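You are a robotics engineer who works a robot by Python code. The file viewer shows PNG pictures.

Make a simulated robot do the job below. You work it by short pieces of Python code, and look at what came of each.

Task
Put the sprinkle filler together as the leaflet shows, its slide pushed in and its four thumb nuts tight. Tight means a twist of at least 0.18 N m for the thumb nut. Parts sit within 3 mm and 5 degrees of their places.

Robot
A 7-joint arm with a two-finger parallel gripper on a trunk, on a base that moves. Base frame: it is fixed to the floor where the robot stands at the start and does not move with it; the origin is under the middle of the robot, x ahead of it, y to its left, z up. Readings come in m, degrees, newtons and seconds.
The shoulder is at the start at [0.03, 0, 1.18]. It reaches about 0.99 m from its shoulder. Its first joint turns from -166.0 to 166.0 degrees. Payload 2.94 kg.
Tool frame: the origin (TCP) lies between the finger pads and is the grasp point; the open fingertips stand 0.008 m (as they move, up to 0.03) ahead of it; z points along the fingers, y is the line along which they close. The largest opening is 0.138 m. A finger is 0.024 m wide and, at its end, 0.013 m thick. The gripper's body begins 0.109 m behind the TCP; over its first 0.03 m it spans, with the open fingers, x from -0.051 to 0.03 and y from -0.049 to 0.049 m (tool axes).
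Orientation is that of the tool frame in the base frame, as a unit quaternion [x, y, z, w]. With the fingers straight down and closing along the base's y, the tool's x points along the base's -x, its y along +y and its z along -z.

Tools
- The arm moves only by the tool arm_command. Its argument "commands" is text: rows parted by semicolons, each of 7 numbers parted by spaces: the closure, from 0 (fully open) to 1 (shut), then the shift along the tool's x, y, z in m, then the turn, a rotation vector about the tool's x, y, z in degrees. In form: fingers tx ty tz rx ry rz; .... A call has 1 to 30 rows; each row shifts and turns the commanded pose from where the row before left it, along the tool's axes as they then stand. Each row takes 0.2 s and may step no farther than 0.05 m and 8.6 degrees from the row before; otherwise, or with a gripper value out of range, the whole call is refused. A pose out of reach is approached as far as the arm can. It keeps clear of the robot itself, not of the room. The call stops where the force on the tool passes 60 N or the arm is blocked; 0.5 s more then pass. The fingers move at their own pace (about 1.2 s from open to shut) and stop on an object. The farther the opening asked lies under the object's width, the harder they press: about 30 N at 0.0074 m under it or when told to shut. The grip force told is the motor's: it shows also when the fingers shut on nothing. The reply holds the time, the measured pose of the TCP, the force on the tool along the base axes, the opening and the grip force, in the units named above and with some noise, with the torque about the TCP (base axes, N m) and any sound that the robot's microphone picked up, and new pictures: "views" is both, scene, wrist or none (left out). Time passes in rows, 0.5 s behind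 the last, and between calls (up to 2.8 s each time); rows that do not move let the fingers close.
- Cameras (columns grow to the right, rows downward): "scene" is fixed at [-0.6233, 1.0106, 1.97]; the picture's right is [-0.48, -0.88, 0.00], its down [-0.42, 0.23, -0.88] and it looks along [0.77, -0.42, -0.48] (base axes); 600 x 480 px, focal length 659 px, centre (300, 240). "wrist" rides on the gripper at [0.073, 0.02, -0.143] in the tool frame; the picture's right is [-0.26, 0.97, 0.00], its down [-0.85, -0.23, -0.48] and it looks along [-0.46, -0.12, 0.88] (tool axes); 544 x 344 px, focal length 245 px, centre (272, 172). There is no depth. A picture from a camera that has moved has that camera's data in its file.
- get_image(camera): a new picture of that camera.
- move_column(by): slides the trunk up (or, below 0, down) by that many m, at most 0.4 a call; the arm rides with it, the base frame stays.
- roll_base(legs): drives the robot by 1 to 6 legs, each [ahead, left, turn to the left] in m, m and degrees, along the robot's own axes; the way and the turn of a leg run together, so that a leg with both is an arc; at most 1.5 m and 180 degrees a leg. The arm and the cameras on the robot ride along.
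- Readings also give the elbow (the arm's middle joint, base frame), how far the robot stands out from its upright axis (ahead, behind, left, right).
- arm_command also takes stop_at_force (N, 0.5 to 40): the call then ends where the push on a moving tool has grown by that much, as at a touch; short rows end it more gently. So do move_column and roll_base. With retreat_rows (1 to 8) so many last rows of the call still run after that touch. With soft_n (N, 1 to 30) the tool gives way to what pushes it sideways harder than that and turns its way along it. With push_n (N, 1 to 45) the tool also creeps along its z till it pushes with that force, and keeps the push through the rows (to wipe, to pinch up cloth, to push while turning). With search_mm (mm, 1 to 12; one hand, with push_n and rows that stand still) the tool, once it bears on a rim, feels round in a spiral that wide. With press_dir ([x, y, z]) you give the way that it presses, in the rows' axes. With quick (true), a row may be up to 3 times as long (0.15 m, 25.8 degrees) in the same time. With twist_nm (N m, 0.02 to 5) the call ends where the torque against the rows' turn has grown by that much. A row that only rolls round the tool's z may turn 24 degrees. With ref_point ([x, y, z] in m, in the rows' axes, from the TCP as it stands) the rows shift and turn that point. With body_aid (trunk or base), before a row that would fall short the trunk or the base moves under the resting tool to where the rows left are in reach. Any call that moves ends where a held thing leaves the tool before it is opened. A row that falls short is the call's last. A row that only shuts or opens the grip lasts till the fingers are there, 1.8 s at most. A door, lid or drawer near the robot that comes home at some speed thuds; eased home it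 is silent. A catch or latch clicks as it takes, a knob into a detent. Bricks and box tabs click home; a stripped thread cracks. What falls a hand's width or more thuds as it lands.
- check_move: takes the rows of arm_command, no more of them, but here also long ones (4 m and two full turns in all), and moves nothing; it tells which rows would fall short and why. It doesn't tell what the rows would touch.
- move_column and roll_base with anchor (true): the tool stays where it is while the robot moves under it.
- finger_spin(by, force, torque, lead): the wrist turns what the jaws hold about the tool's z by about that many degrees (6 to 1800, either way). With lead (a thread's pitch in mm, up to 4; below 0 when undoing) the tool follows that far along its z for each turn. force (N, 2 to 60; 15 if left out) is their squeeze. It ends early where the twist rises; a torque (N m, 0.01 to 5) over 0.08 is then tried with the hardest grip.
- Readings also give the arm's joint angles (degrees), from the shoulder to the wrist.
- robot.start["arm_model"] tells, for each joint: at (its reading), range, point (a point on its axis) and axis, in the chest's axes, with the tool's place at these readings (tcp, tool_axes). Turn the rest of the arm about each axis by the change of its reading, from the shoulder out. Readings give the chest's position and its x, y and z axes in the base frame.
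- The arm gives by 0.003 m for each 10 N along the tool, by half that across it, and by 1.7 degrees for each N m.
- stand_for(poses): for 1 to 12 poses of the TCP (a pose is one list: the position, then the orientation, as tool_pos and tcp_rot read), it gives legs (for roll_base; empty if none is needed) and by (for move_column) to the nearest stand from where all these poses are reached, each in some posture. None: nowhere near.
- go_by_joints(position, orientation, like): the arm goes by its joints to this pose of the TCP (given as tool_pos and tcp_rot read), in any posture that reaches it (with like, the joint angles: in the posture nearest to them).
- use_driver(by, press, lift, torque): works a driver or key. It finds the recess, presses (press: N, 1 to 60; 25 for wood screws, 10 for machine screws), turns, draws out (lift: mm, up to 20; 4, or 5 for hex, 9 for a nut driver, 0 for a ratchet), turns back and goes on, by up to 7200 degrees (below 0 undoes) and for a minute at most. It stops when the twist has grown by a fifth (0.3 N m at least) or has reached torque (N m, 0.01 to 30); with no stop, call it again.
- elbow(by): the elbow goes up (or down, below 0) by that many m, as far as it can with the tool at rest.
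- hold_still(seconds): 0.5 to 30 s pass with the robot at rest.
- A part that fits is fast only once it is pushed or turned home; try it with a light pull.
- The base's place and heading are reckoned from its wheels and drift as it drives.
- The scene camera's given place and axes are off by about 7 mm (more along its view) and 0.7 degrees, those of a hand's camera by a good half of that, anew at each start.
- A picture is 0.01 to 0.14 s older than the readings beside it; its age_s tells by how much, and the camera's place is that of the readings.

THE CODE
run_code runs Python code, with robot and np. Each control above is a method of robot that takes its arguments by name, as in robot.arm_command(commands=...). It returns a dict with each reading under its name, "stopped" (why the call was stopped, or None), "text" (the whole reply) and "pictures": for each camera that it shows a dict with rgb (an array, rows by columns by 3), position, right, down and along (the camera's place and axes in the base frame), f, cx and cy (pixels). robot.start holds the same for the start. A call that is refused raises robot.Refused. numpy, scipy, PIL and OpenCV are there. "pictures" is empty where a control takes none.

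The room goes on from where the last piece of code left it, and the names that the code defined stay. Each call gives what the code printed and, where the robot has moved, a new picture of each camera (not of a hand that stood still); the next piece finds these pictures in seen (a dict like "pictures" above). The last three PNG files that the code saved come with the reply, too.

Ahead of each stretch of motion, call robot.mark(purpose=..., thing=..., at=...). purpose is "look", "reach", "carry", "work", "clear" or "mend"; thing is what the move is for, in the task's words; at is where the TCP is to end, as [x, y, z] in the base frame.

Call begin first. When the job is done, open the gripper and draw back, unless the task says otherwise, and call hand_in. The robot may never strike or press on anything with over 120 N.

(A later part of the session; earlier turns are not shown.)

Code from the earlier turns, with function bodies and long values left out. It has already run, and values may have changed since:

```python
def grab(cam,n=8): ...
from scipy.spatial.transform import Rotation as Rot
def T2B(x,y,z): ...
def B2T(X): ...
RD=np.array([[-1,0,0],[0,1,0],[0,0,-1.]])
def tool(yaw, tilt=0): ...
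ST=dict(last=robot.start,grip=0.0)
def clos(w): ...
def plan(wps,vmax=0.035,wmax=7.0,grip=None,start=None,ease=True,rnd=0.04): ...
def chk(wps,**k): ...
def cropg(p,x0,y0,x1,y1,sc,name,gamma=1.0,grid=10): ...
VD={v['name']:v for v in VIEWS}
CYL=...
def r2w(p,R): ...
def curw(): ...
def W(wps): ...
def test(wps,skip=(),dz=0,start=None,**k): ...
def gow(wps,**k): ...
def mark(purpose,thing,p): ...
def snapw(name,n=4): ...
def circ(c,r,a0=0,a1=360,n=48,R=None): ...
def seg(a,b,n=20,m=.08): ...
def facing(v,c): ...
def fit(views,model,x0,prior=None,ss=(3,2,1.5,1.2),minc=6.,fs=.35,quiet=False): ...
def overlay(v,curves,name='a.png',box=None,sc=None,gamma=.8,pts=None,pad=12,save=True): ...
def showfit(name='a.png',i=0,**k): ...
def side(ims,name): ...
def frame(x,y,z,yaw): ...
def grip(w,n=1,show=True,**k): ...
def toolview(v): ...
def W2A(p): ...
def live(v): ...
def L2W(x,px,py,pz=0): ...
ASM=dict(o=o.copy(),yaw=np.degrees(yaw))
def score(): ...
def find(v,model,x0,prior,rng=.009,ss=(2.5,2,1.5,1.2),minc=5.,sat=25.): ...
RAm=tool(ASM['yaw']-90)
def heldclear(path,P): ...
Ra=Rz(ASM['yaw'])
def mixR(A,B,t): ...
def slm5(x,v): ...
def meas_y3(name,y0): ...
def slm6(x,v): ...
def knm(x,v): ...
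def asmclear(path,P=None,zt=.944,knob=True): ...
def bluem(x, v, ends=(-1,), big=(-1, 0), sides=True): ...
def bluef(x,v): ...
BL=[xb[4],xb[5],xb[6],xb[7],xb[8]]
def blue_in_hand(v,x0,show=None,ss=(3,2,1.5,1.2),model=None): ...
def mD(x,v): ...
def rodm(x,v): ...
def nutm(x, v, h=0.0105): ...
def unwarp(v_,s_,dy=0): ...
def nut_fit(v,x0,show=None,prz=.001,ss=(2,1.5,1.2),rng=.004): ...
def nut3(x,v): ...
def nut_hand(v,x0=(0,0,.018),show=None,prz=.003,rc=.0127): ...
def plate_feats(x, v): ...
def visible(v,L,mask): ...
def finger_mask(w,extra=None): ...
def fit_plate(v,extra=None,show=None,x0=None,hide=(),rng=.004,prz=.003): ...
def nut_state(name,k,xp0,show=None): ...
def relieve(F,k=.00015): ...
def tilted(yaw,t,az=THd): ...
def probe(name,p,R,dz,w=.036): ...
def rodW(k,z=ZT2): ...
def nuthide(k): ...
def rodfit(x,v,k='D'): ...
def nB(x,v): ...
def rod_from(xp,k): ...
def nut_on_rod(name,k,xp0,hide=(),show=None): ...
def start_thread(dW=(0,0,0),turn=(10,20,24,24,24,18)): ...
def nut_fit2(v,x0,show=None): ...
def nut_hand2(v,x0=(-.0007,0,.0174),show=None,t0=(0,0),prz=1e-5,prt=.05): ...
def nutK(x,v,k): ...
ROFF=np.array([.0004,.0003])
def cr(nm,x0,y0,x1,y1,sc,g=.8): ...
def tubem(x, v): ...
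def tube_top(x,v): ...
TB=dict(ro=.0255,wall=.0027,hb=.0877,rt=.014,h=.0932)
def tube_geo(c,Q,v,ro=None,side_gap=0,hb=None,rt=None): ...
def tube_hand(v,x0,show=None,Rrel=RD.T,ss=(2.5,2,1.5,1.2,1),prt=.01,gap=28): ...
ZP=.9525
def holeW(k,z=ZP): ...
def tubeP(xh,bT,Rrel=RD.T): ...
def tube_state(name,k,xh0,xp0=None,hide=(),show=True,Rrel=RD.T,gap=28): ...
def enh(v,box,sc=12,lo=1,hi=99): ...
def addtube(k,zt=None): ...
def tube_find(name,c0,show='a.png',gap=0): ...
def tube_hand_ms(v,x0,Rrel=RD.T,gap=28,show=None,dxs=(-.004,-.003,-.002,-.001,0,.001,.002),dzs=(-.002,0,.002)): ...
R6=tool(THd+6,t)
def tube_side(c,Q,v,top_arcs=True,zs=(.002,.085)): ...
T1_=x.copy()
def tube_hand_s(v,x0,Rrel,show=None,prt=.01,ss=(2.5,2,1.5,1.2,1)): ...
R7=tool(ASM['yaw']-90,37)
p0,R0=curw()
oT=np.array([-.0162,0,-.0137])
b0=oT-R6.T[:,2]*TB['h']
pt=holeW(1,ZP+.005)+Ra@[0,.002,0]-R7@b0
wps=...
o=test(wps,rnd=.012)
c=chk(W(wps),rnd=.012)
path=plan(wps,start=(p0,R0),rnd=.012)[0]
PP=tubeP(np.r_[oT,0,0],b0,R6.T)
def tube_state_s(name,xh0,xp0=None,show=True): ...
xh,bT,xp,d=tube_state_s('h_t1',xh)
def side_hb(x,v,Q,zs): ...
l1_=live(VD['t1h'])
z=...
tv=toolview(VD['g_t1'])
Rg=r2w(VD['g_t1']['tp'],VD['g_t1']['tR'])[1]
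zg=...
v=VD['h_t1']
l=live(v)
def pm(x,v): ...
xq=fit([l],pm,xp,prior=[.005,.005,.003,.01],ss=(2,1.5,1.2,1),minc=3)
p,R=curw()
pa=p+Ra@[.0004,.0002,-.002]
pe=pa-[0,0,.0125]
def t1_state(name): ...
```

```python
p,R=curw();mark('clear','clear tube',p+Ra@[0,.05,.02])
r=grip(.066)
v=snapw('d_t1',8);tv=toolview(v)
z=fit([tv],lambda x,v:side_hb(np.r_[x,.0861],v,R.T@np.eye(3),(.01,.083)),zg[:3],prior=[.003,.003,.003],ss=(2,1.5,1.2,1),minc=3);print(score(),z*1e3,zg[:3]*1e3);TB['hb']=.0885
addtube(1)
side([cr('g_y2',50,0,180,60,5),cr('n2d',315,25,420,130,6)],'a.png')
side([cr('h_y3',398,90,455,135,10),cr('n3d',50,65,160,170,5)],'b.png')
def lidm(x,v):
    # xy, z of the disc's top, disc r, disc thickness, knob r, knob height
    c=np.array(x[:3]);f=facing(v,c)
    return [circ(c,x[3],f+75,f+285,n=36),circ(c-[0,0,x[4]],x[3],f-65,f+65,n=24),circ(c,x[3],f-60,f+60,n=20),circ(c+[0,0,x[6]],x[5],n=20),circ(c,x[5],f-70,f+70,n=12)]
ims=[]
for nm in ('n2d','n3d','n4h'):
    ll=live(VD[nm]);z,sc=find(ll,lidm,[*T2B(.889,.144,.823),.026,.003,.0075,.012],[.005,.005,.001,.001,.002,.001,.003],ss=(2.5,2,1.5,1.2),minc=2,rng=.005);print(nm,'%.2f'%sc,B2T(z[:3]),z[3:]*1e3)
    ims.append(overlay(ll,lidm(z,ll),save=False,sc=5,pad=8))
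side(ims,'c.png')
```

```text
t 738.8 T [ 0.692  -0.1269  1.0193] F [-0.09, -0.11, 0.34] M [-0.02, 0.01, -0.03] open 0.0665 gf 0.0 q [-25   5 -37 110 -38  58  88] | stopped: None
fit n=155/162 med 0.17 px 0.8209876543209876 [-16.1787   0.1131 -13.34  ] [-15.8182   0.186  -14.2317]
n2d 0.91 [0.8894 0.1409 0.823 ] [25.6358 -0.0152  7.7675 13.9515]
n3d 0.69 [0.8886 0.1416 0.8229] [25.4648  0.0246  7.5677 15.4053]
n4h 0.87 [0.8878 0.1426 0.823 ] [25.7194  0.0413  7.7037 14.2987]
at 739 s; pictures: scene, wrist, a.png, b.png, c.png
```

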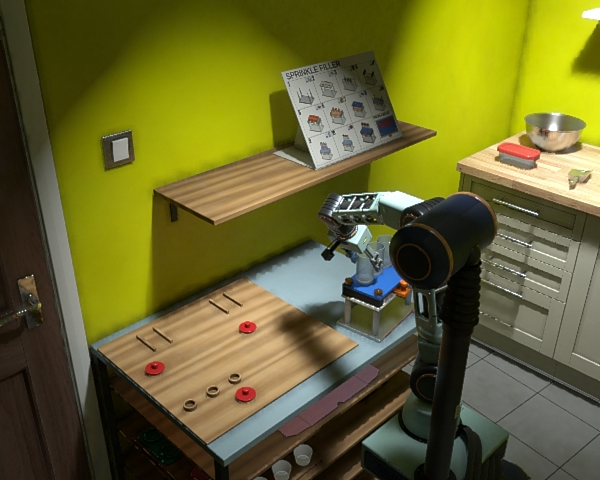

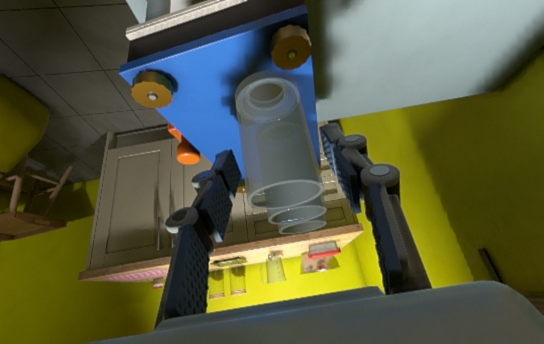

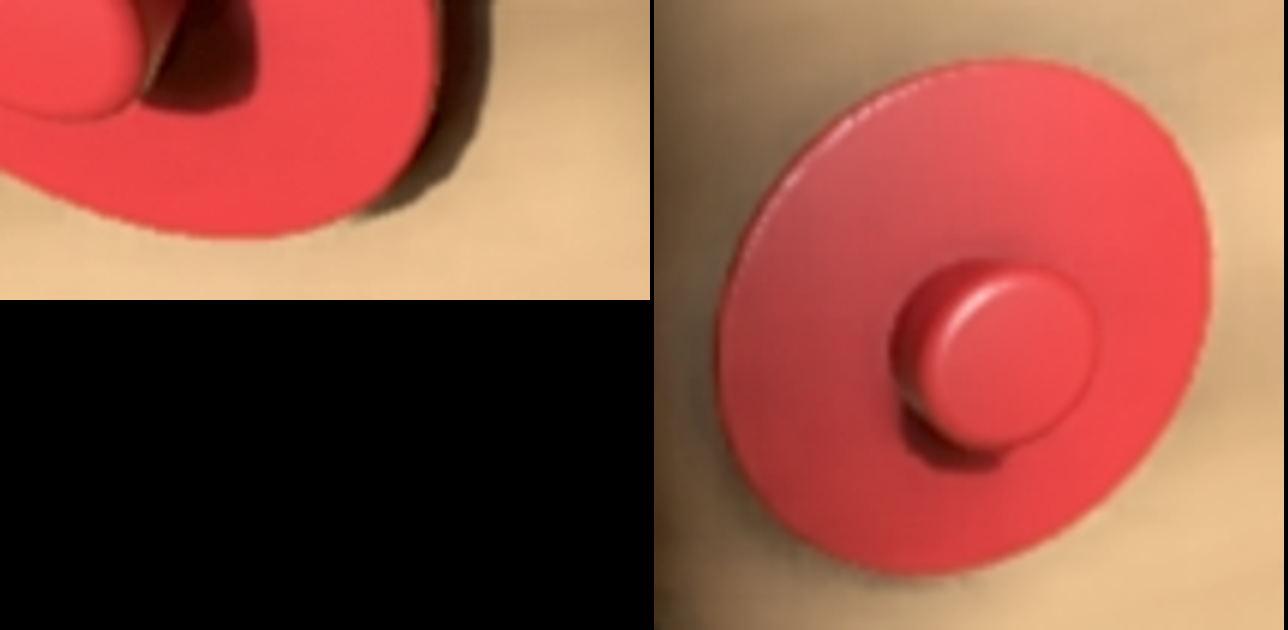

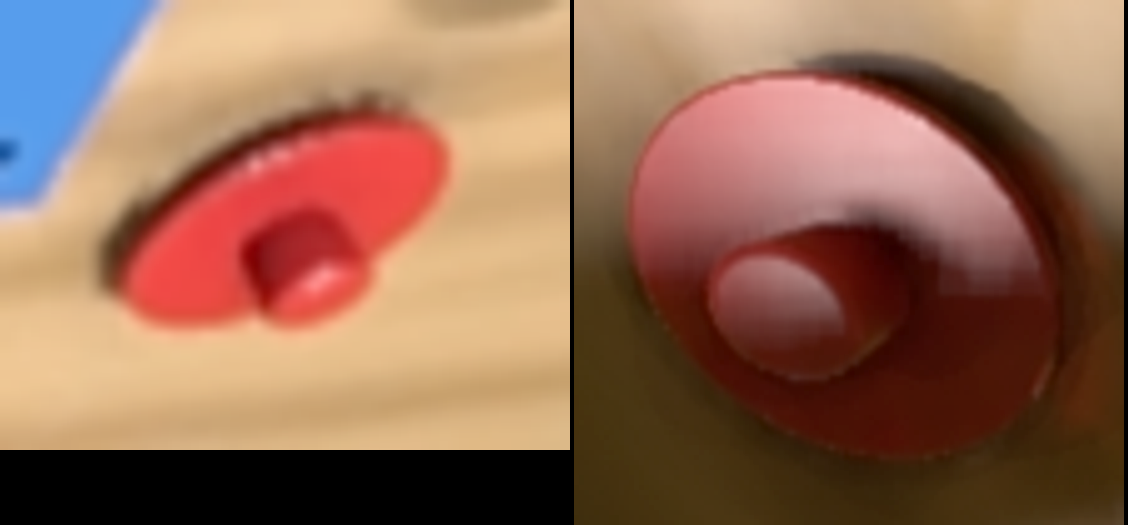

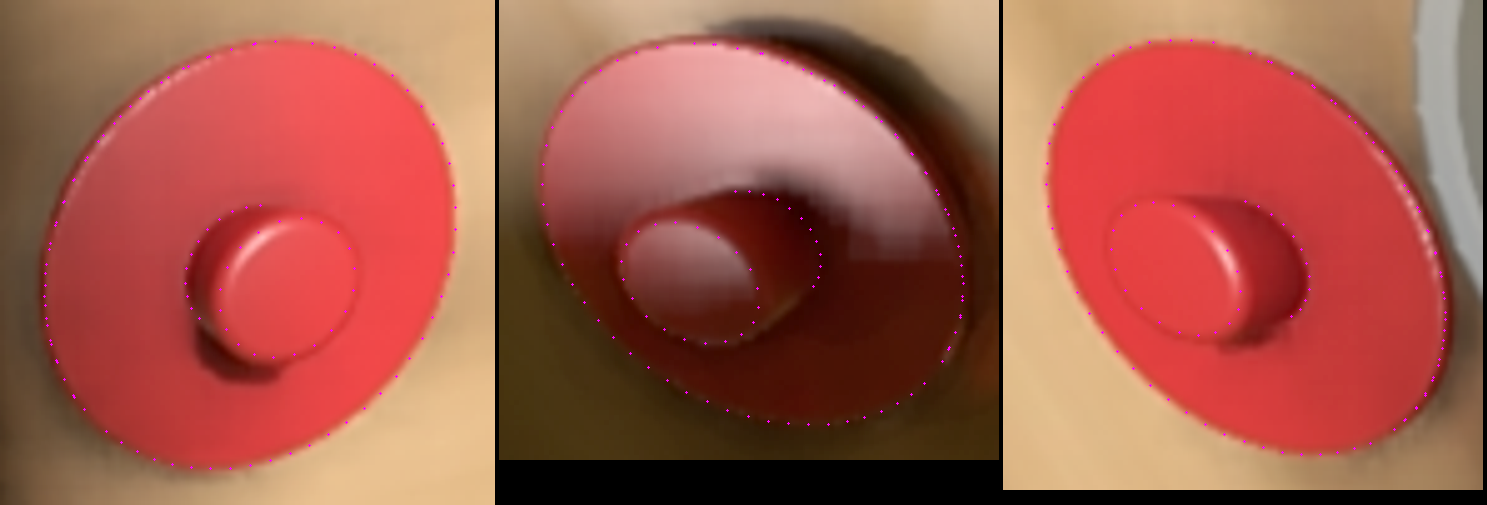

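```python
L3=T2B(.677,.3325,.8228)
ph=np.r_[L3[:2],.8228+.014+.006+.0265]
p0,R0=curw()
wps=[(p0+Ra@[0,.055,.012],R7,clos(.066)),(T2B(.675,.10,.99),mixR(R7,RAm,.6),clos(.04)),(np.r_[ph[:2],.91]+T2B(0,-.02,0),RAm,clos(.032)),(ph,RAm,clos(.032))]
o=test(wps,rnd=.025);c=chk(W(wps),rnd=.025);asmclear(plan(wps,start=(p0,R0),rnd=.025)[0],zt=.965)
assert o[:,0].min()>.025 and 'every row' in c['text']
mark('reach','red lid',np.r_[L3[:2],.852])
r=gow(wps,rnd=.025)
LD=dict(r=.026,rk=.008,hk=.014,t=.0015,h=.011)
def lid_geo(c,Q,v,gap=0,knob=True):
    d=Q.T@(v['position']-c);f=np.degrees(np.arctan2(d[1],d[0]));up=Q[:,2]
    out=[circ(c-up*.0005,LD['r'],f+90+gap,f+270-gap,n=34,R=Q),circ(c-up*LD['t'],LD['r'],f-90+gap*.6,f+90-gap*.6,n=40,R=Q)]
    if knob: out+=[circ(c,LD['rk'],f-60,f+60,n=10,R=Q),circ(c+up*(LD['hk']-.001),LD['rk'],f+120,f+240,n=10,R=Q)]
    return out
def lid_find(name,c0,show='a.png',gap=0):
    v=snapw(name,8);l=live(v);z,sc=find(l,lambda x,v:lid_geo(np.array(x[:3]),np.eye(3),v,gap),c0,[.005,.005,.0015],ss=(2.5,2,1.5,1.2),minc=3,rng=.007)
    p,R=curw();print('%.2f'%sc,B2T(z),'in tool',R.T@(z-p)*1e3);showfit(show,pad=14,gamma=.65);return z
L3=lid_find('l3h',L3,gap=35)
```

```text
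17 rows; min shelf 0.144 wall 0.411  ikerr 0.0000  q4min 105 q6 55..70
near: [((0.0034, 16), 'l3'), ((0.0073, 0), 'T1')]
17 rows: every row is in reach
{'asm': (0.0287, 0), 'knob': (0.0848, 0)}
t 742.7 T [0.6775 0.3328 0.8703] F [0.1, -0.5, -0.2] M [0.05, 0.04, 0.0] open 0.0326 gf 0.1 q [-44  21 -17 106   7  55 106] | stopped: None
    innov T mm [-0.3  0.1  1. ] deg [-0.07 -0.06  0.03]
0.65 [0.676  0.3315 0.8214] in tool [-0.8944 -1.1105 48.0627]
at 743 s; pictures: scene, wrist, a.png
```

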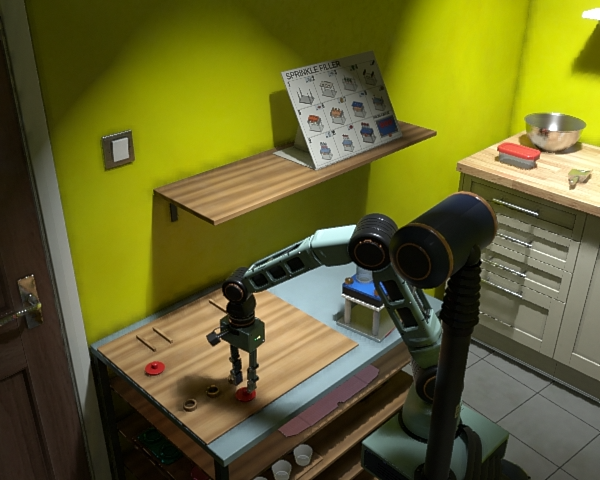

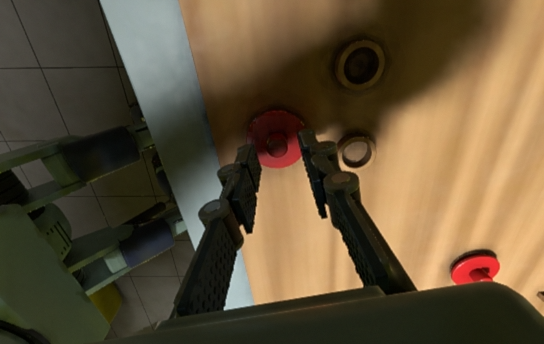

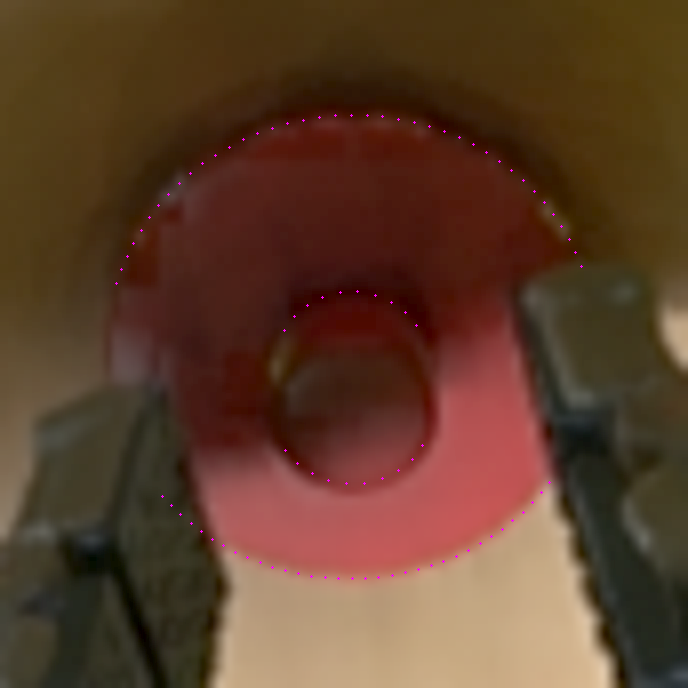

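```python
pg=L3-RAm@np.array([-.0003,-.0003,.0288])
r=gow([(pg+[0,0,.013],RAm,clos(.03)),(pg,RAm,clos(.028))],vmax=.006,stop_at_force=4,rnd=.003)
r=grip(.0095)
def lid_hand(v,x0,Rrel=RD.T,show=None,prt=.01,prz=.003):
    tv=toolview(v)
    def m(x,v):
        Q=Rot.from_rotvec([x[3],x[4],0]).as_matrix()@Rrel;c=np.array(x[:3]);up=Q[:,2]
        return [circ(c-up*LD['t'],LD['r'],115,265,n=44,R=Q),circ(c-up*.0005,LD['r'],-7,22,n=12,R=Q)]
    x=fit([tv],m,x0,prior=[.003,.002,prz,prt,prt],ss=(3,2,1.5,1.2,1),minc=3);print('%.2f'%score(),x[:3]*1e3,'tilt',np.degrees(x[3:]))
    if show: showfit(show,pad=14,gamma=.6)
    return x
v=snapw('g_l3',8);xh=lid_hand(v,[-.0003,-.0003,.0288,0,0],show='a.png')
```

```text
t 744.4 T [0.6766 0.332  0.8514] F [-0.8, -0.3, 0.6] M [0.01, -0.01, 0.04] open 0.0283 gf 0.0 q [-44  22 -16 107   8  52 105] | stopped: None
    innov T mm [-0.8  0.2  1.9] deg [-0.04 -0.06 -0.01]
t 745.2 T [0.6765 0.3321 0.8514] F [0.01, 0.14, -0.35] M [0.01, 0.01, -0.01] open 0.0173 gf 21.9 q [-44  22 -16 107   8  52 105] | stopped: None
fit n=48/56 med 0.10 px 0.77 [-0.9773  0.2391 27.2704] tilt [-0.1322  1.501 ]
at 745 s; pictures: scene, wrist, a.png
```

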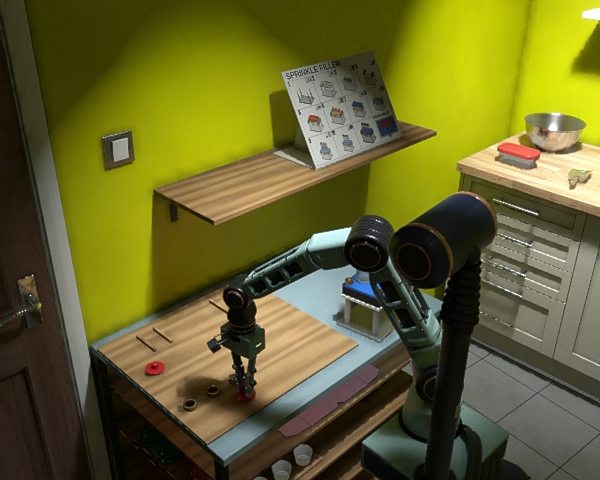

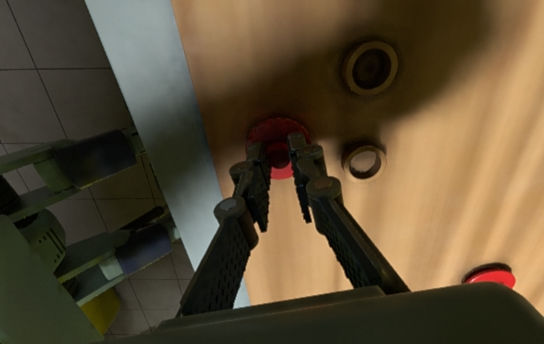

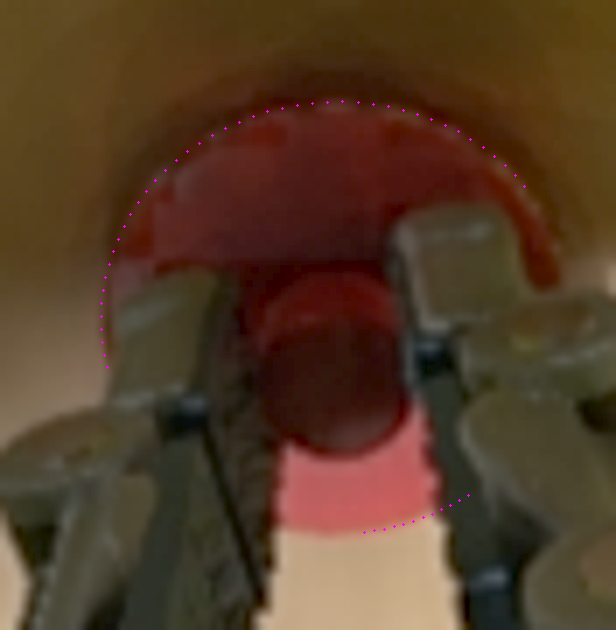

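```python
CYL.pop('l3',None);ZU=ZP+.0858
def lid_hand(v,x0,Rrel=RD.T,show=None,prt=.004,prz=.003):
    tv=toolview(v)
    def m(x,v):
        Q=Rot.from_rotvec([x[3],x[4],0]).as_matrix()@Rrel;c=np.array(x[:3]);up=Q[:,2]
        return [circ(c-up*LD['t'],LD['r'],118,265,n=44,R=Q),circ(c-up*.0005,LD['r'],3,29,n=14,R=Q)]
    x=fit([tv],m,x0,prior=[.003,.002,prz,prt,prt],ss=(3,2,1.5,1.2,1),minc=3);print('%.2f'%score(),x[:3]*1e3,'tilt',np.degrees(x[3:]))
    if show: showfit(show,pad=14,gamma=.6)
    return x
xh=lid_hand(v,[-.0008,0,.028,0,0])
def lidP(c,Rrel=RD.T): return np.vstack([circ(c,.026,n=16,R=Rrel)[0],circ(c-Rrel[:,2]*.011,.0225,n=16,R=Rrel)[0]])
pt=holeW(-1,ZU+.011+.011)-RAm@xh[:3]
p0,R0=curw()
wps=[(p0+[0,0,.06],RAm),(T2B(.685,.02,1.10),RAm),(np.r_[pt[:2],1.103]+Ra@[0,.02,0],RAm),(pt,RAm)]
o=test(wps,rnd=.02);c=chk(W(wps),rnd=.02);path=plan(wps,start=(p0,R0),rnd=.02)[0];heldclear(path,lidP(xh[:3]))
assert o[:,0].min()>.025 and 'every row' in c['text']
mark('carry','red lid',pt-[0,0,.019])
r=gow(wps,rnd=.02,tail=1)
v=snapw('h_l3',10);l=live(v);xh=lid_hand(v,xh,show='b.png')
overlay(l,[circ(holeW(k,ZU),r_,n=40) for k in(-1,0,1) for r_ in(.0255,.0228)],'a.png',pad=10,box=(215,0,335,190))
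```

```text
fit n=47/58 med 0.13 px 0.76 [-1.4107 -0.019  28.6267] tilt [0.0074 0.1014]
22 rows; min shelf 0.110 wall 0.384  ikerr 0.0000  q4min 55 q6 53..97
near: [((0.0208, 21), 'T-1'), ((0.023, 0), 'board')]
22 rows: every row is in reach
held near: [((0.0103, 21), 'T-1'), ((0.0125, 21), 'T0'), ((0.0229, 16), 'T1')]
t 750.1 T [ 0.7109 -0.2414  1.0873] F [-1.2, 0.3, 0.1] M [0.0, -0.02, 0.02] open 0.0173 gf 22.4 q [ 18  33 -40  55  21  98  31] | stopped: None
    innov T mm [ 0.4 -0.5 -1.4] deg [0.15 0.02 0.03]
fit n=45/58 med 0.16 px 0.67 [-1.7107 -0.4658 29.7368] tilt [0.0377 0.057 ]
at 750 s; pictures: scene, wrist, b.png, a.png
```

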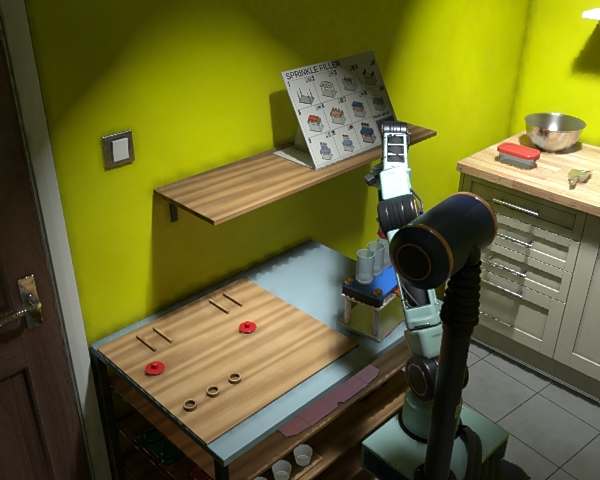

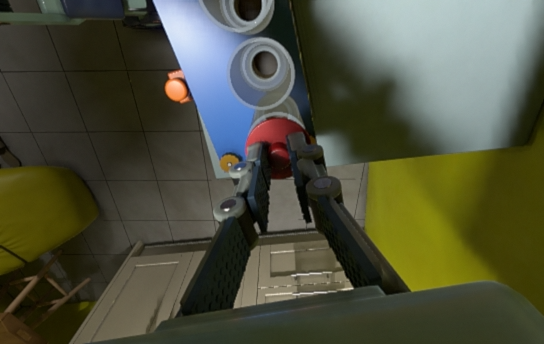

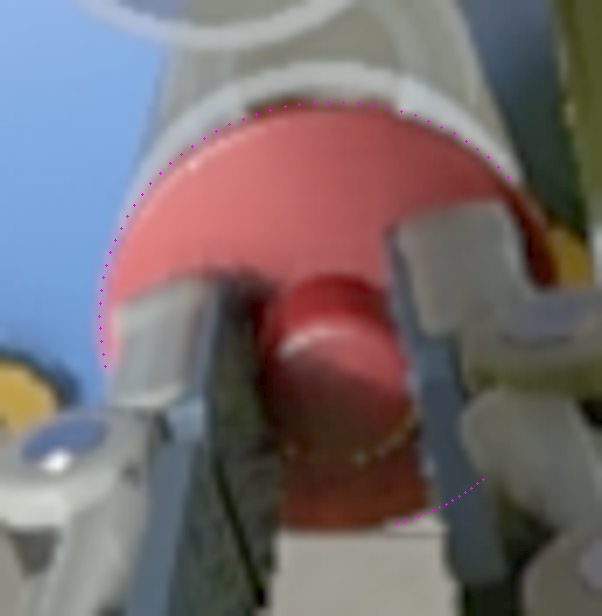

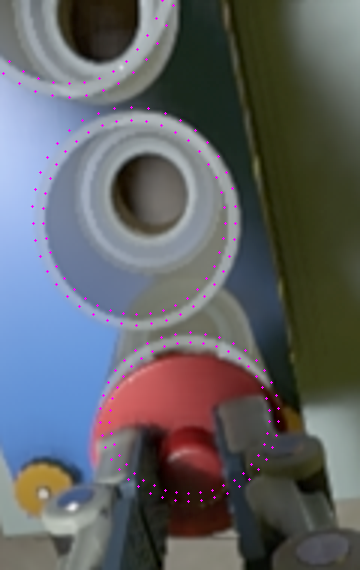

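```python
def lid_hand(v,x0,Rrel=RD.T,show=None,prt=.004,prz=.003):
    tv=toolview(v)
    def m(x,v):
        Q=Rot.from_rotvec([x[3],x[4],0]).as_matrix()@Rrel;c=np.array(x[:3]);up=Q[:,2]
        return [circ(c-up*LD['t'],LD['r'],100,262,n=50,R=Q),circ(c-up*.0005,LD['r'],-22,5,n=16,R=Q)]
    x=fit([tv],m,x0,prior=[.003,.002,prz,prt,prt],ss=(2,1.5,1.2,1),minc=3);print('%.2f'%score(),x[:3]*1e3,'tilt',np.degrees(x[3:]))
    if show: showfit(show,pad=14,gamma=.6)
    return x
lid_hand(VD['g_l3'],[-.001,-.0003,.0288,0,0]);xh=lid_hand(v,[-.001,-.0003,.0288,0,0],show='b.png')
def rims_fit(v,k,others,show='a.png',half=55,x0=None):
    l=live(v);ro=TB['ro'];ri=ro-TB['wall'];ks=[k]+list(others)
    def m(x,v):
        c=np.r_[x[1:3],x[0]];f=facing(v,c);out=[circ(c,ro,f-half-15,f+half+15,n=36),circ(c,ri,f-half*.45,f+half*.45,n=14)]
        for i,j in enumerate(others): out+=[circ(np.r_[x[3+2*i:5+2*i],x[0]],r_,n=44) for r_ in(ro,ri)]
        return out
    best=[]
    for dx in(-.002,0,.002):
        for dy in(-.002,0,.002):
            s0=np.r_[ZU,np.concatenate([(holeW(j)+Ra@[dx,dy,0])[:2] for j in ks])] if x0 is None else x0+np.r_[0,np.tile((Ra@[dx,dy,0])[:2]*.4,len(ks))]
            x=fit([l],m,s0,prior=[.003]+[.003]*(2*len(ks)),ss=(1.8,1.5,1.2,1),minc=3,quiet=True);best.append((score(),x,ST['fit']))
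    sc,x,ST['fit']=max(best,key=lambda t:t[0]);print('rims %.2f'%sc,'z',round(x[0],4),[np.round(W2A(np.r_[x[1+2*i:3+2*i],0])[:2]*1e3,1) for i in range(len(ks))])
    if show: showfit(show,pad=10)
    return x
xr=rims_fit(v,-1,(0,1))
p,R=curw();d=np.r_[xr[1:3],xr[0]]-(p+R@xh[:3]);print('rim - lid top',Ra.T@d*1e3)
```

```text
fit n=60/66 med 0.10 px 0.86 [-1.2038  0.1285 27.9281] tilt [-0.0051  0.6683]
fit n=58/66 med 0.21 px 0.70 [-1.5385 -0.3339 28.7527] tilt [ 0.0328 -0.0258]
rims 0.69 z 1.0403 [array([ 21.6, -55.4]), array([22.8, -1.2]), array([21.8, 54.8])]
rim - lid top [ -0.4356   0.0485 -19.5908]
at 750 s; pictures: b.png, a.png
```

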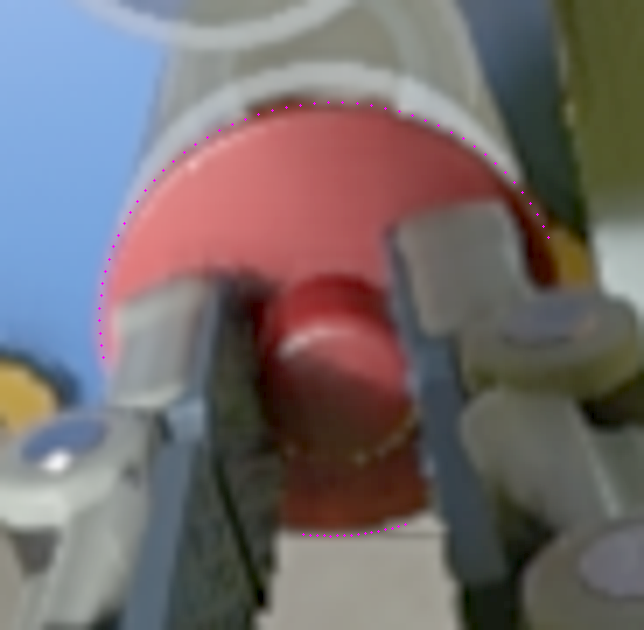

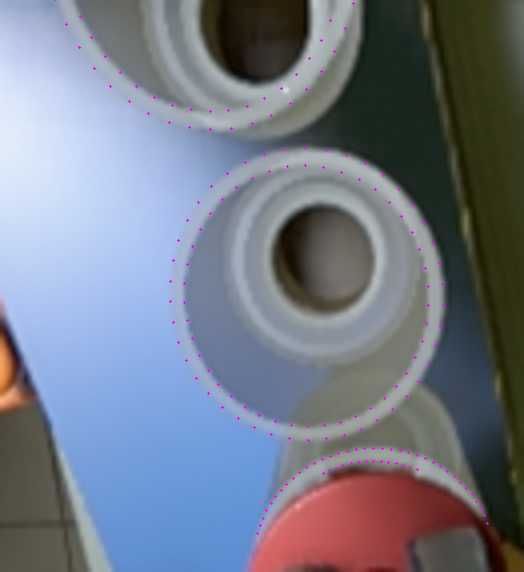

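```python
pa=p+np.r_[d[:2]+(Ra@[-.0002,0,0])[:2],-.004];pe=np.r_[pa[:2],p[2]+d[2]-.0005]
r=gow([(pa,R),(pe,R)],vmax=.002,stop_at_force=3,rnd=.0003)
v=snapw('i_l3',10);l=live(v);xh=lid_hand(v,xh,show='b.png')
def rim_only(v,js,x0):
    l=live(v);ro=TB['ro'];ri=ro-TB['wall']
    m=lambda x,v:[circ(np.r_[x[1+2*i:3+2*i],x[0]],r_,n=44) for i in range(len(js)) for r_ in(ro,ri)]
    x=fit([l],m,x0,prior=[.003]*len(x0),ss=(2,1.5,1.2,1),minc=3,quiet=True);print('%.2f'%score(),end=' ');return x
xo=rim_only(v,(0,1),np.r_[xr[0],xr[3:]]);showfit('a.png',pad=30)
p,R=curw();rim=np.r_[xr[1:3]+(xo[1:3]-xr[3:5]),xo[0]];print('rim - lid top',Ra.T@(rim-p-R@xh[:3])*1e3)
```

```text
t 753.0 T [ 0.7116 -0.2402  1.0718] F [0.2, 0.1, 1.6] M [-0.01, 0.03, -0.04] open 0.0173 gf 21.7 q [ 17  32 -40  58  21  95  31] | stopped: stopped in row 12: the force on the tool changed by as much as was asked; the commanded pose now lies on the row's line, as far along as the tool got
    innov T mm [-0.1 -1.3  0. ] deg [ 0.1  -0.07  0.02]
fit n=65/66 med 0.15 px 0.85 [-0.7684  0.3687 25.3564] tilt [0.0687 5.7063]
0.64 rim - lid top [-0.7823 -0.523  -7.7604]
at 753 s; pictures: scene, wrist, b.png, a.png
```

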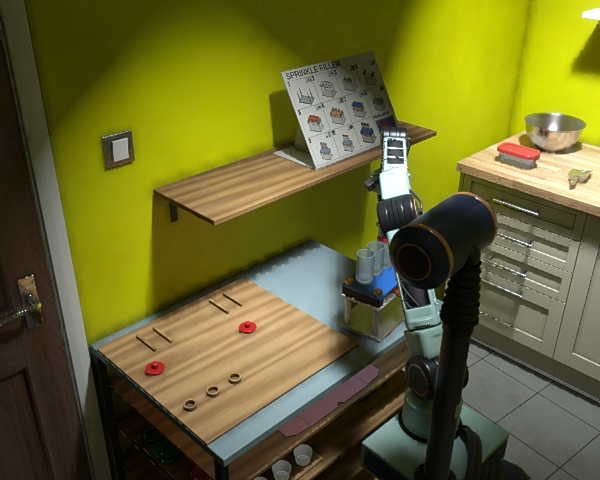

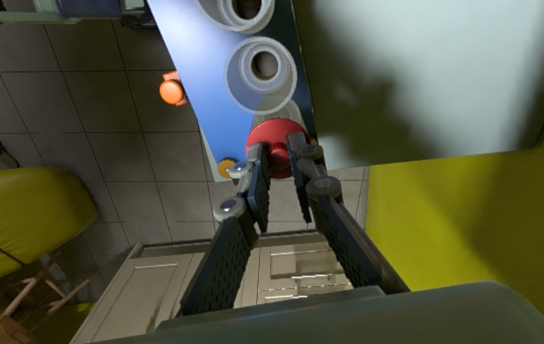

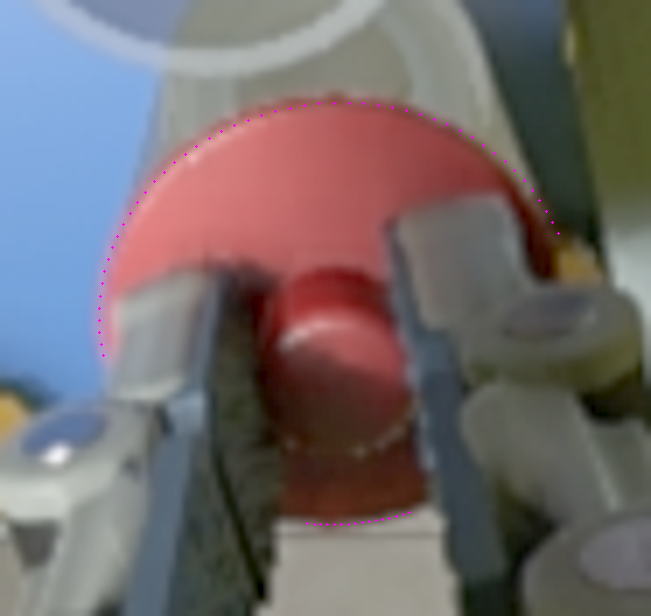

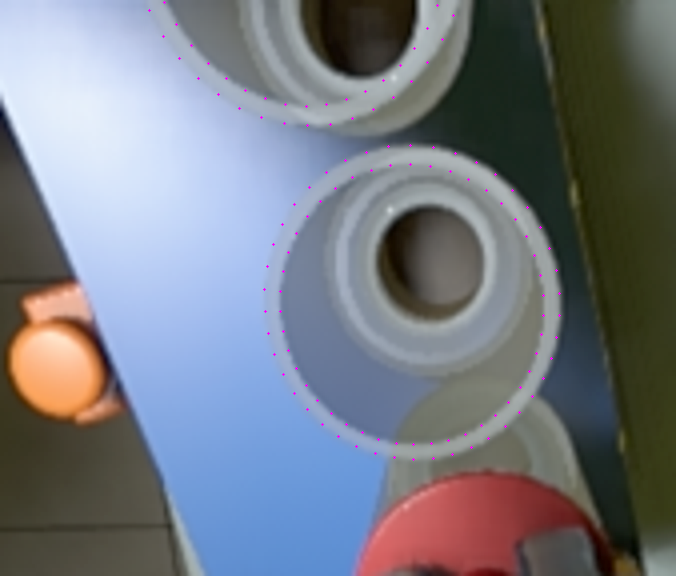

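```python
side([cr('h_l3',238,105,322,190,8,.7),cr('i_l3',238,105,322,190,8,.7)],'a.png')
for nm in ('g_l3','h_l3','i_l3'):
    im=VD[nm]['rgb'].astype(float);red=im[...,0]-.5*(im[...,1]+im[...,2])
    print(nm,'near',np.round(red[114:124,276:281].mean(1)).astype(int),'far',np.round(red[175:184,278:282].mean(1)).astype(int),'left',np.round(red[141:145,242:251].mean(0)).astype(int))
    print('   knob',np.round(im[139:172,278:281,0].mean(1)).astype(int))
s=grab('scene',10);cropg(s,345,205,415,295,11,'c.png')
```

```text
g_l3 near [17 18 22 29 36 39 39 38 38 36] far [114 116 115 105  86  68  57  55  55] left [22 22 23 25 26 26 24 22 22]
   knob [ 18  15  19  28  32  34  35  35  33  29  25  21  19  18  18  18  17  18  17  18  18  19  20  23  27  31  36  39  48  81 133 152 154]
h_l3 near [-2  3 13 31 55 76 87 90 90 89] far [34 37 37 30 20 13 10  9  9] left [-89 -86 -68 -20  47  97 115 114 106]
   knob [132 130 118  85  71  75  79  84  97 119 138 153 135 125 120 106  85  62  47  40  35  32  29  26  25  24  24  24  25  26  26  27  27]
i_l3 near [ 5  7 15 34 60 82 93 95 95 95] far [33 35 33 26 18 13  9  9  9] left [-90 -86 -68 -22  45  96 114 113 106]
   knob [134 133 121  87  72  76  80  86 100 125 145 162 144 134 127 112  89  64  47  39  35  32  30  27  26  25  25  25  26  28  26  26  26]
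at 753 s; pictures: a.png, c.png
```

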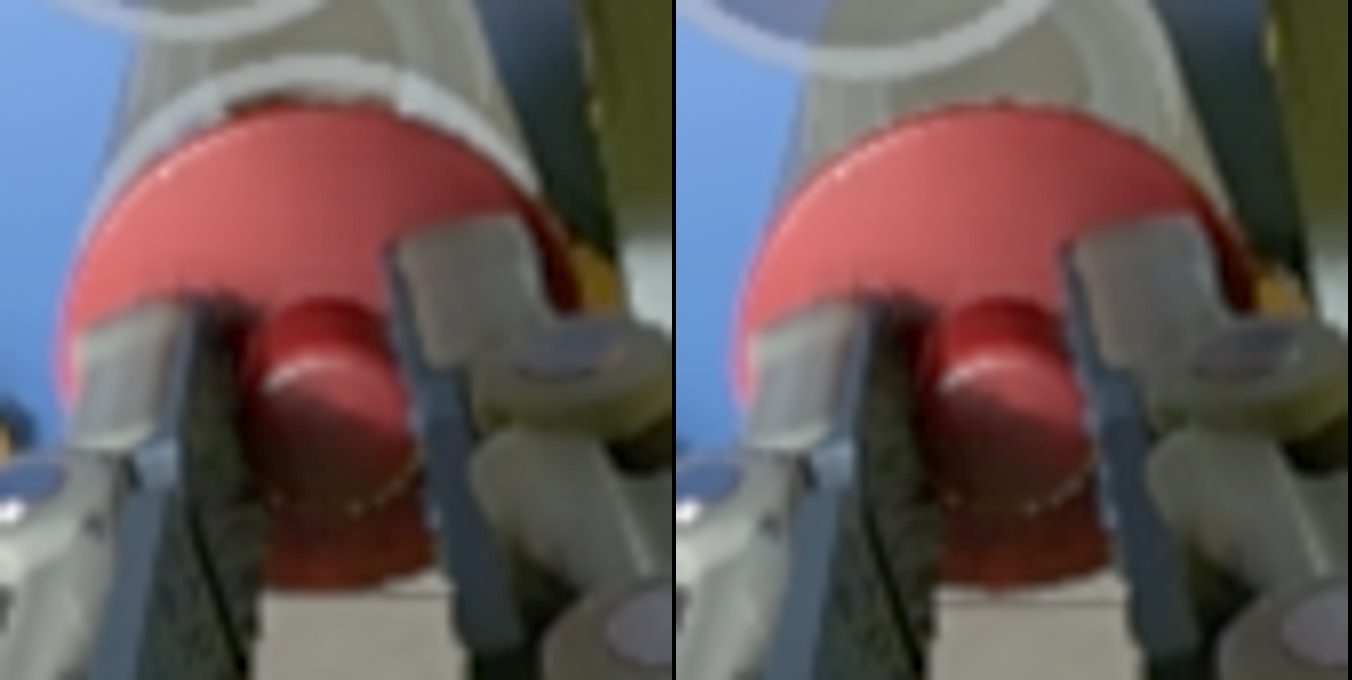

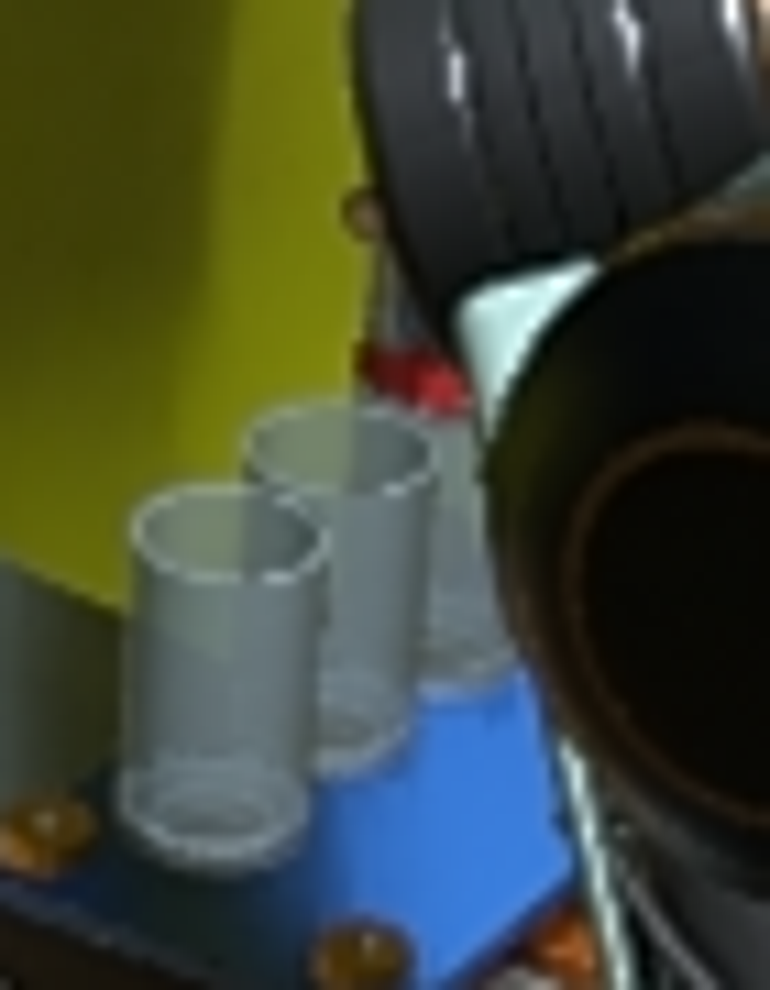

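```python
xh=np.array([-.0013,-.0001,.0286,0,0])
print('before',Ra.T@(rim-p-R@xh[:3])*1e3)
mark('work','red lid',p-[0,0,.001])
r=gow([(p-[0,0,.005],R)],vmax=.0015,stop_at_force=8,ease=False)
v=snapw('i_l3b',10);xo=rim_only(v,(0,1),xo)
p,R=curw();rim=np.r_[xr[1:3]+(xo[1:3]-xr[3:5]),xo[0]];print('rim - lid top',Ra.T@(rim-p-R@xh[:3])*1e3)
```

```text
before [-0.3154  0.006  -4.5161]
t 754.5 T [ 0.7116 -0.2402  1.0718] F [0.2, -0.3, 0.9] M [0.02, 0.01, 0.01] open 0.0173 gf 21.5 q [ 17  32 -40  58  20  95  31] | stopped: stopped in row 4: the force on the tool changed by as much as was asked; the commanded pose now lies on the row's line, as far along as the tool got
    innov T mm [-0.1 -1.   0. ] deg [ 0.11 -0.02  0.01]
0.64 rim - lid top [-0.2614 -0.0749 -4.4784]
at 755 s; pictures: scene, wrist
```

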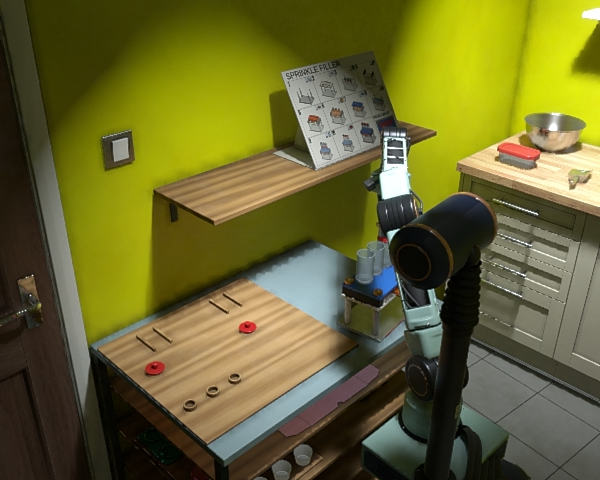

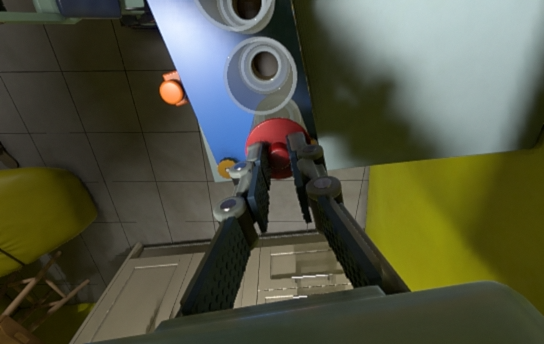

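```python
p0,R0=curw();mark('clear','red lid',p0+[0,0,.03])
r=grip(.03)
addtube(-1,ZU+.018)
L1=T2B(.8885,.142,.822)
Rl=tilted(ASM['yaw']-90,10)
ph=np.r_[L1[:2],.822+.014+.005]-Rl[:,2]*.0265
pg=L1-RAm@np.array([0,0,.0288])
wps=[(p0+[0,0,.028],RAm,clos(.03)),(T2B(.735,-.04,1.10),mixR(RAm,Rl,.5),clos(.032)),(T2B(.79,.10,.92),Rl,clos(.032)),(T2B(.83,.128,.874),Rl,clos(.032)),(ph,Rl,clos(.032))]
o=test(wps,rnd=.02);c=chk(W(wps),rnd=.02);print(np.round(o[:,0],3))
o2=test([(pg,RAm,clos(.028))],start=(ph,Rl),vmax=.004,wmax=2,skip=('l1',),grip=clos(.032));print(np.round(o2[:,0],3))
assert o[:,0].min()>.022 and 'every row' in c['text']
mark('reach','red lid',pg)
r=gow(wps,rnd=.02)
LD['r']=.0257
L1=lid_find('l1h',L1,gap=40)
s=grab('scene',10);cropg(s,345,205,415,295,11,'c.png')
```

```text
t 755.3 T [ 0.7108 -0.2408  1.071 ] F [0.1, 0.12, 0.03] M [-0.02, -0.02, 0.02] open 0.0299 gf 0.0 q [ 17  32 -40  59  20  95  31] | stopped: None
19 rows; min shelf 0.033 wall 0.224  ikerr 0.0000  q4min 54 q6 49..98
near: [((-0.0015, 18), 'l1'), ((0.0002, 0), 'T-1'), ((0.021, 18), 'board')]
19 rows: every row is in reach
[0.111 0.11  0.106 0.102 0.099 0.095 0.092 0.087 0.08  0.077 0.076 0.072 0.076 0.086 0.082 0.077 0.059 0.04  0.033]
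7 rows; min shelf 0.023 wall 0.200  ikerr 0.0000  q4min 68 q6 54..68
near: [((0.0095, 6), 'board')]
[0.031 0.029 0.027 0.026 0.024 0.023 0.024]
t 759.7 T [0.8864 0.1449 0.8656] F [-0.5, -0.5, -0.1] M [-0.02, 0.01, -0.03] open 0.0312 gf 0.0 q [-22  38 -27  83  20  54  72] | stopped: None
    innov T mm [-0.8 -0.3 -2.1] deg [0.09 0.32 0.07]
0.70 [0.889  0.141  0.8226] in tool [-0.6328 -2.5154 44.3078]
at 760 s; pictures: scene, wrist, a.png, c.png
```

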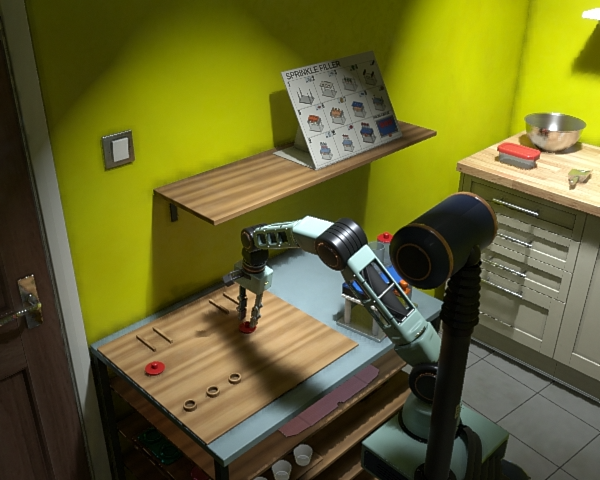

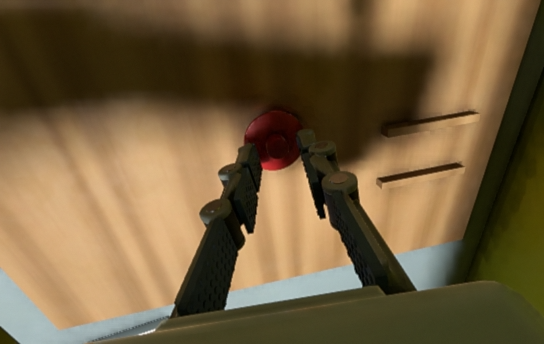

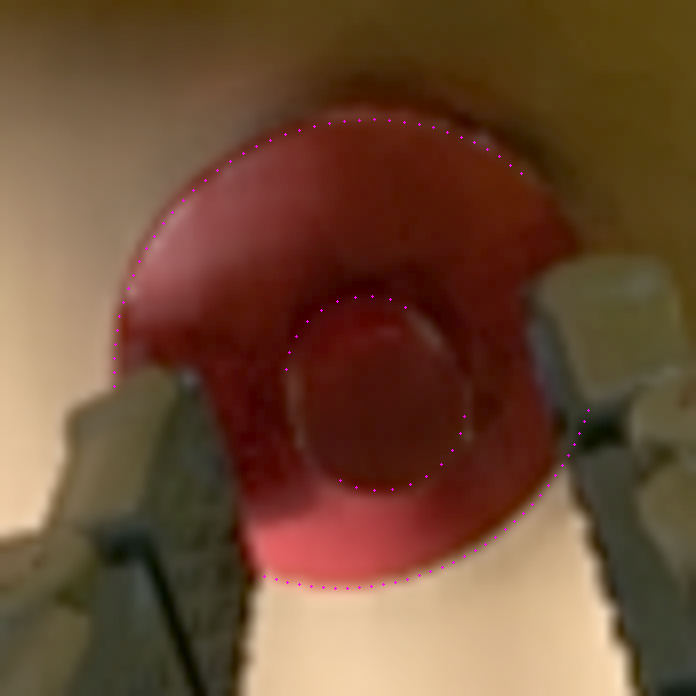

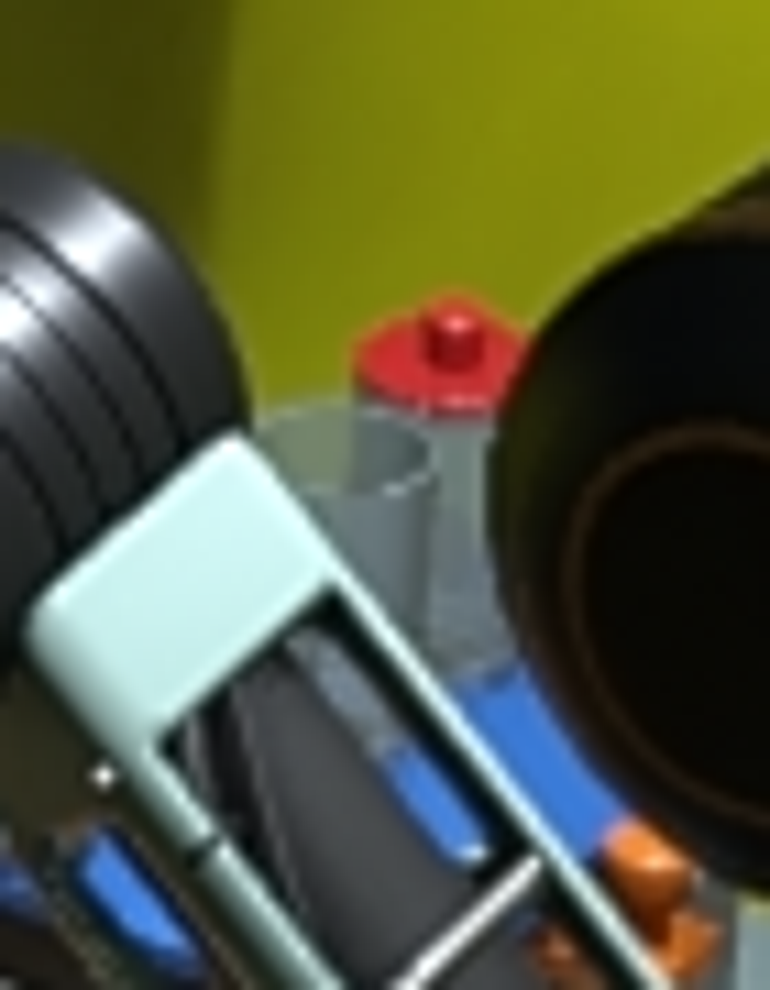

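```python
L1=L1+RAm@[.0005,0,0];L1[2]=.8222
pg=L1-RAm@np.array([-.0003,-.0002,.0292]);p,R=curw()
r=gow([(pg+[0,0,.008]+T2B(-.001,0,0),mixR(R,RAm,.6),clos(.03)),(pg,RAm,clos(.028))],vmax=.004,wmax=2.2,stop_at_force=4,rnd=.003)
r=grip(.0095)
v=snapw('g_l1',10);xh=lid_hand(v,[-.0005,-.0002,.0286,0,0],show='a.png',prt=1e-4,prz=.0015)
```

```text
t 761.6 T [0.8904 0.1453 0.8485] F [0.6, 1.2, 0.3] M [0.01, 0.01, 0.0] open 0.0286 gf 0.1 q [-18  47 -26  68  20  70  74] | stopped: None
    innov T mm [-0.   0.3 -1.7] deg [-0.06  0.19  0.06]
t 762.6 T [0.8914 0.1443 0.8502] F [-0.02, 0.03, 0.22] M [-0.03, 0.0, 0.01] open 0.0174 gf 23.1 q [-18  47 -26  68  20  70  74] | stopped: None
fit n=65/66 med 0.16 px 0.85 [-1.0134  0.1553 29.5587] tilt [0.     0.0002]
at 763 s; pictures: scene, wrist, a.png
```

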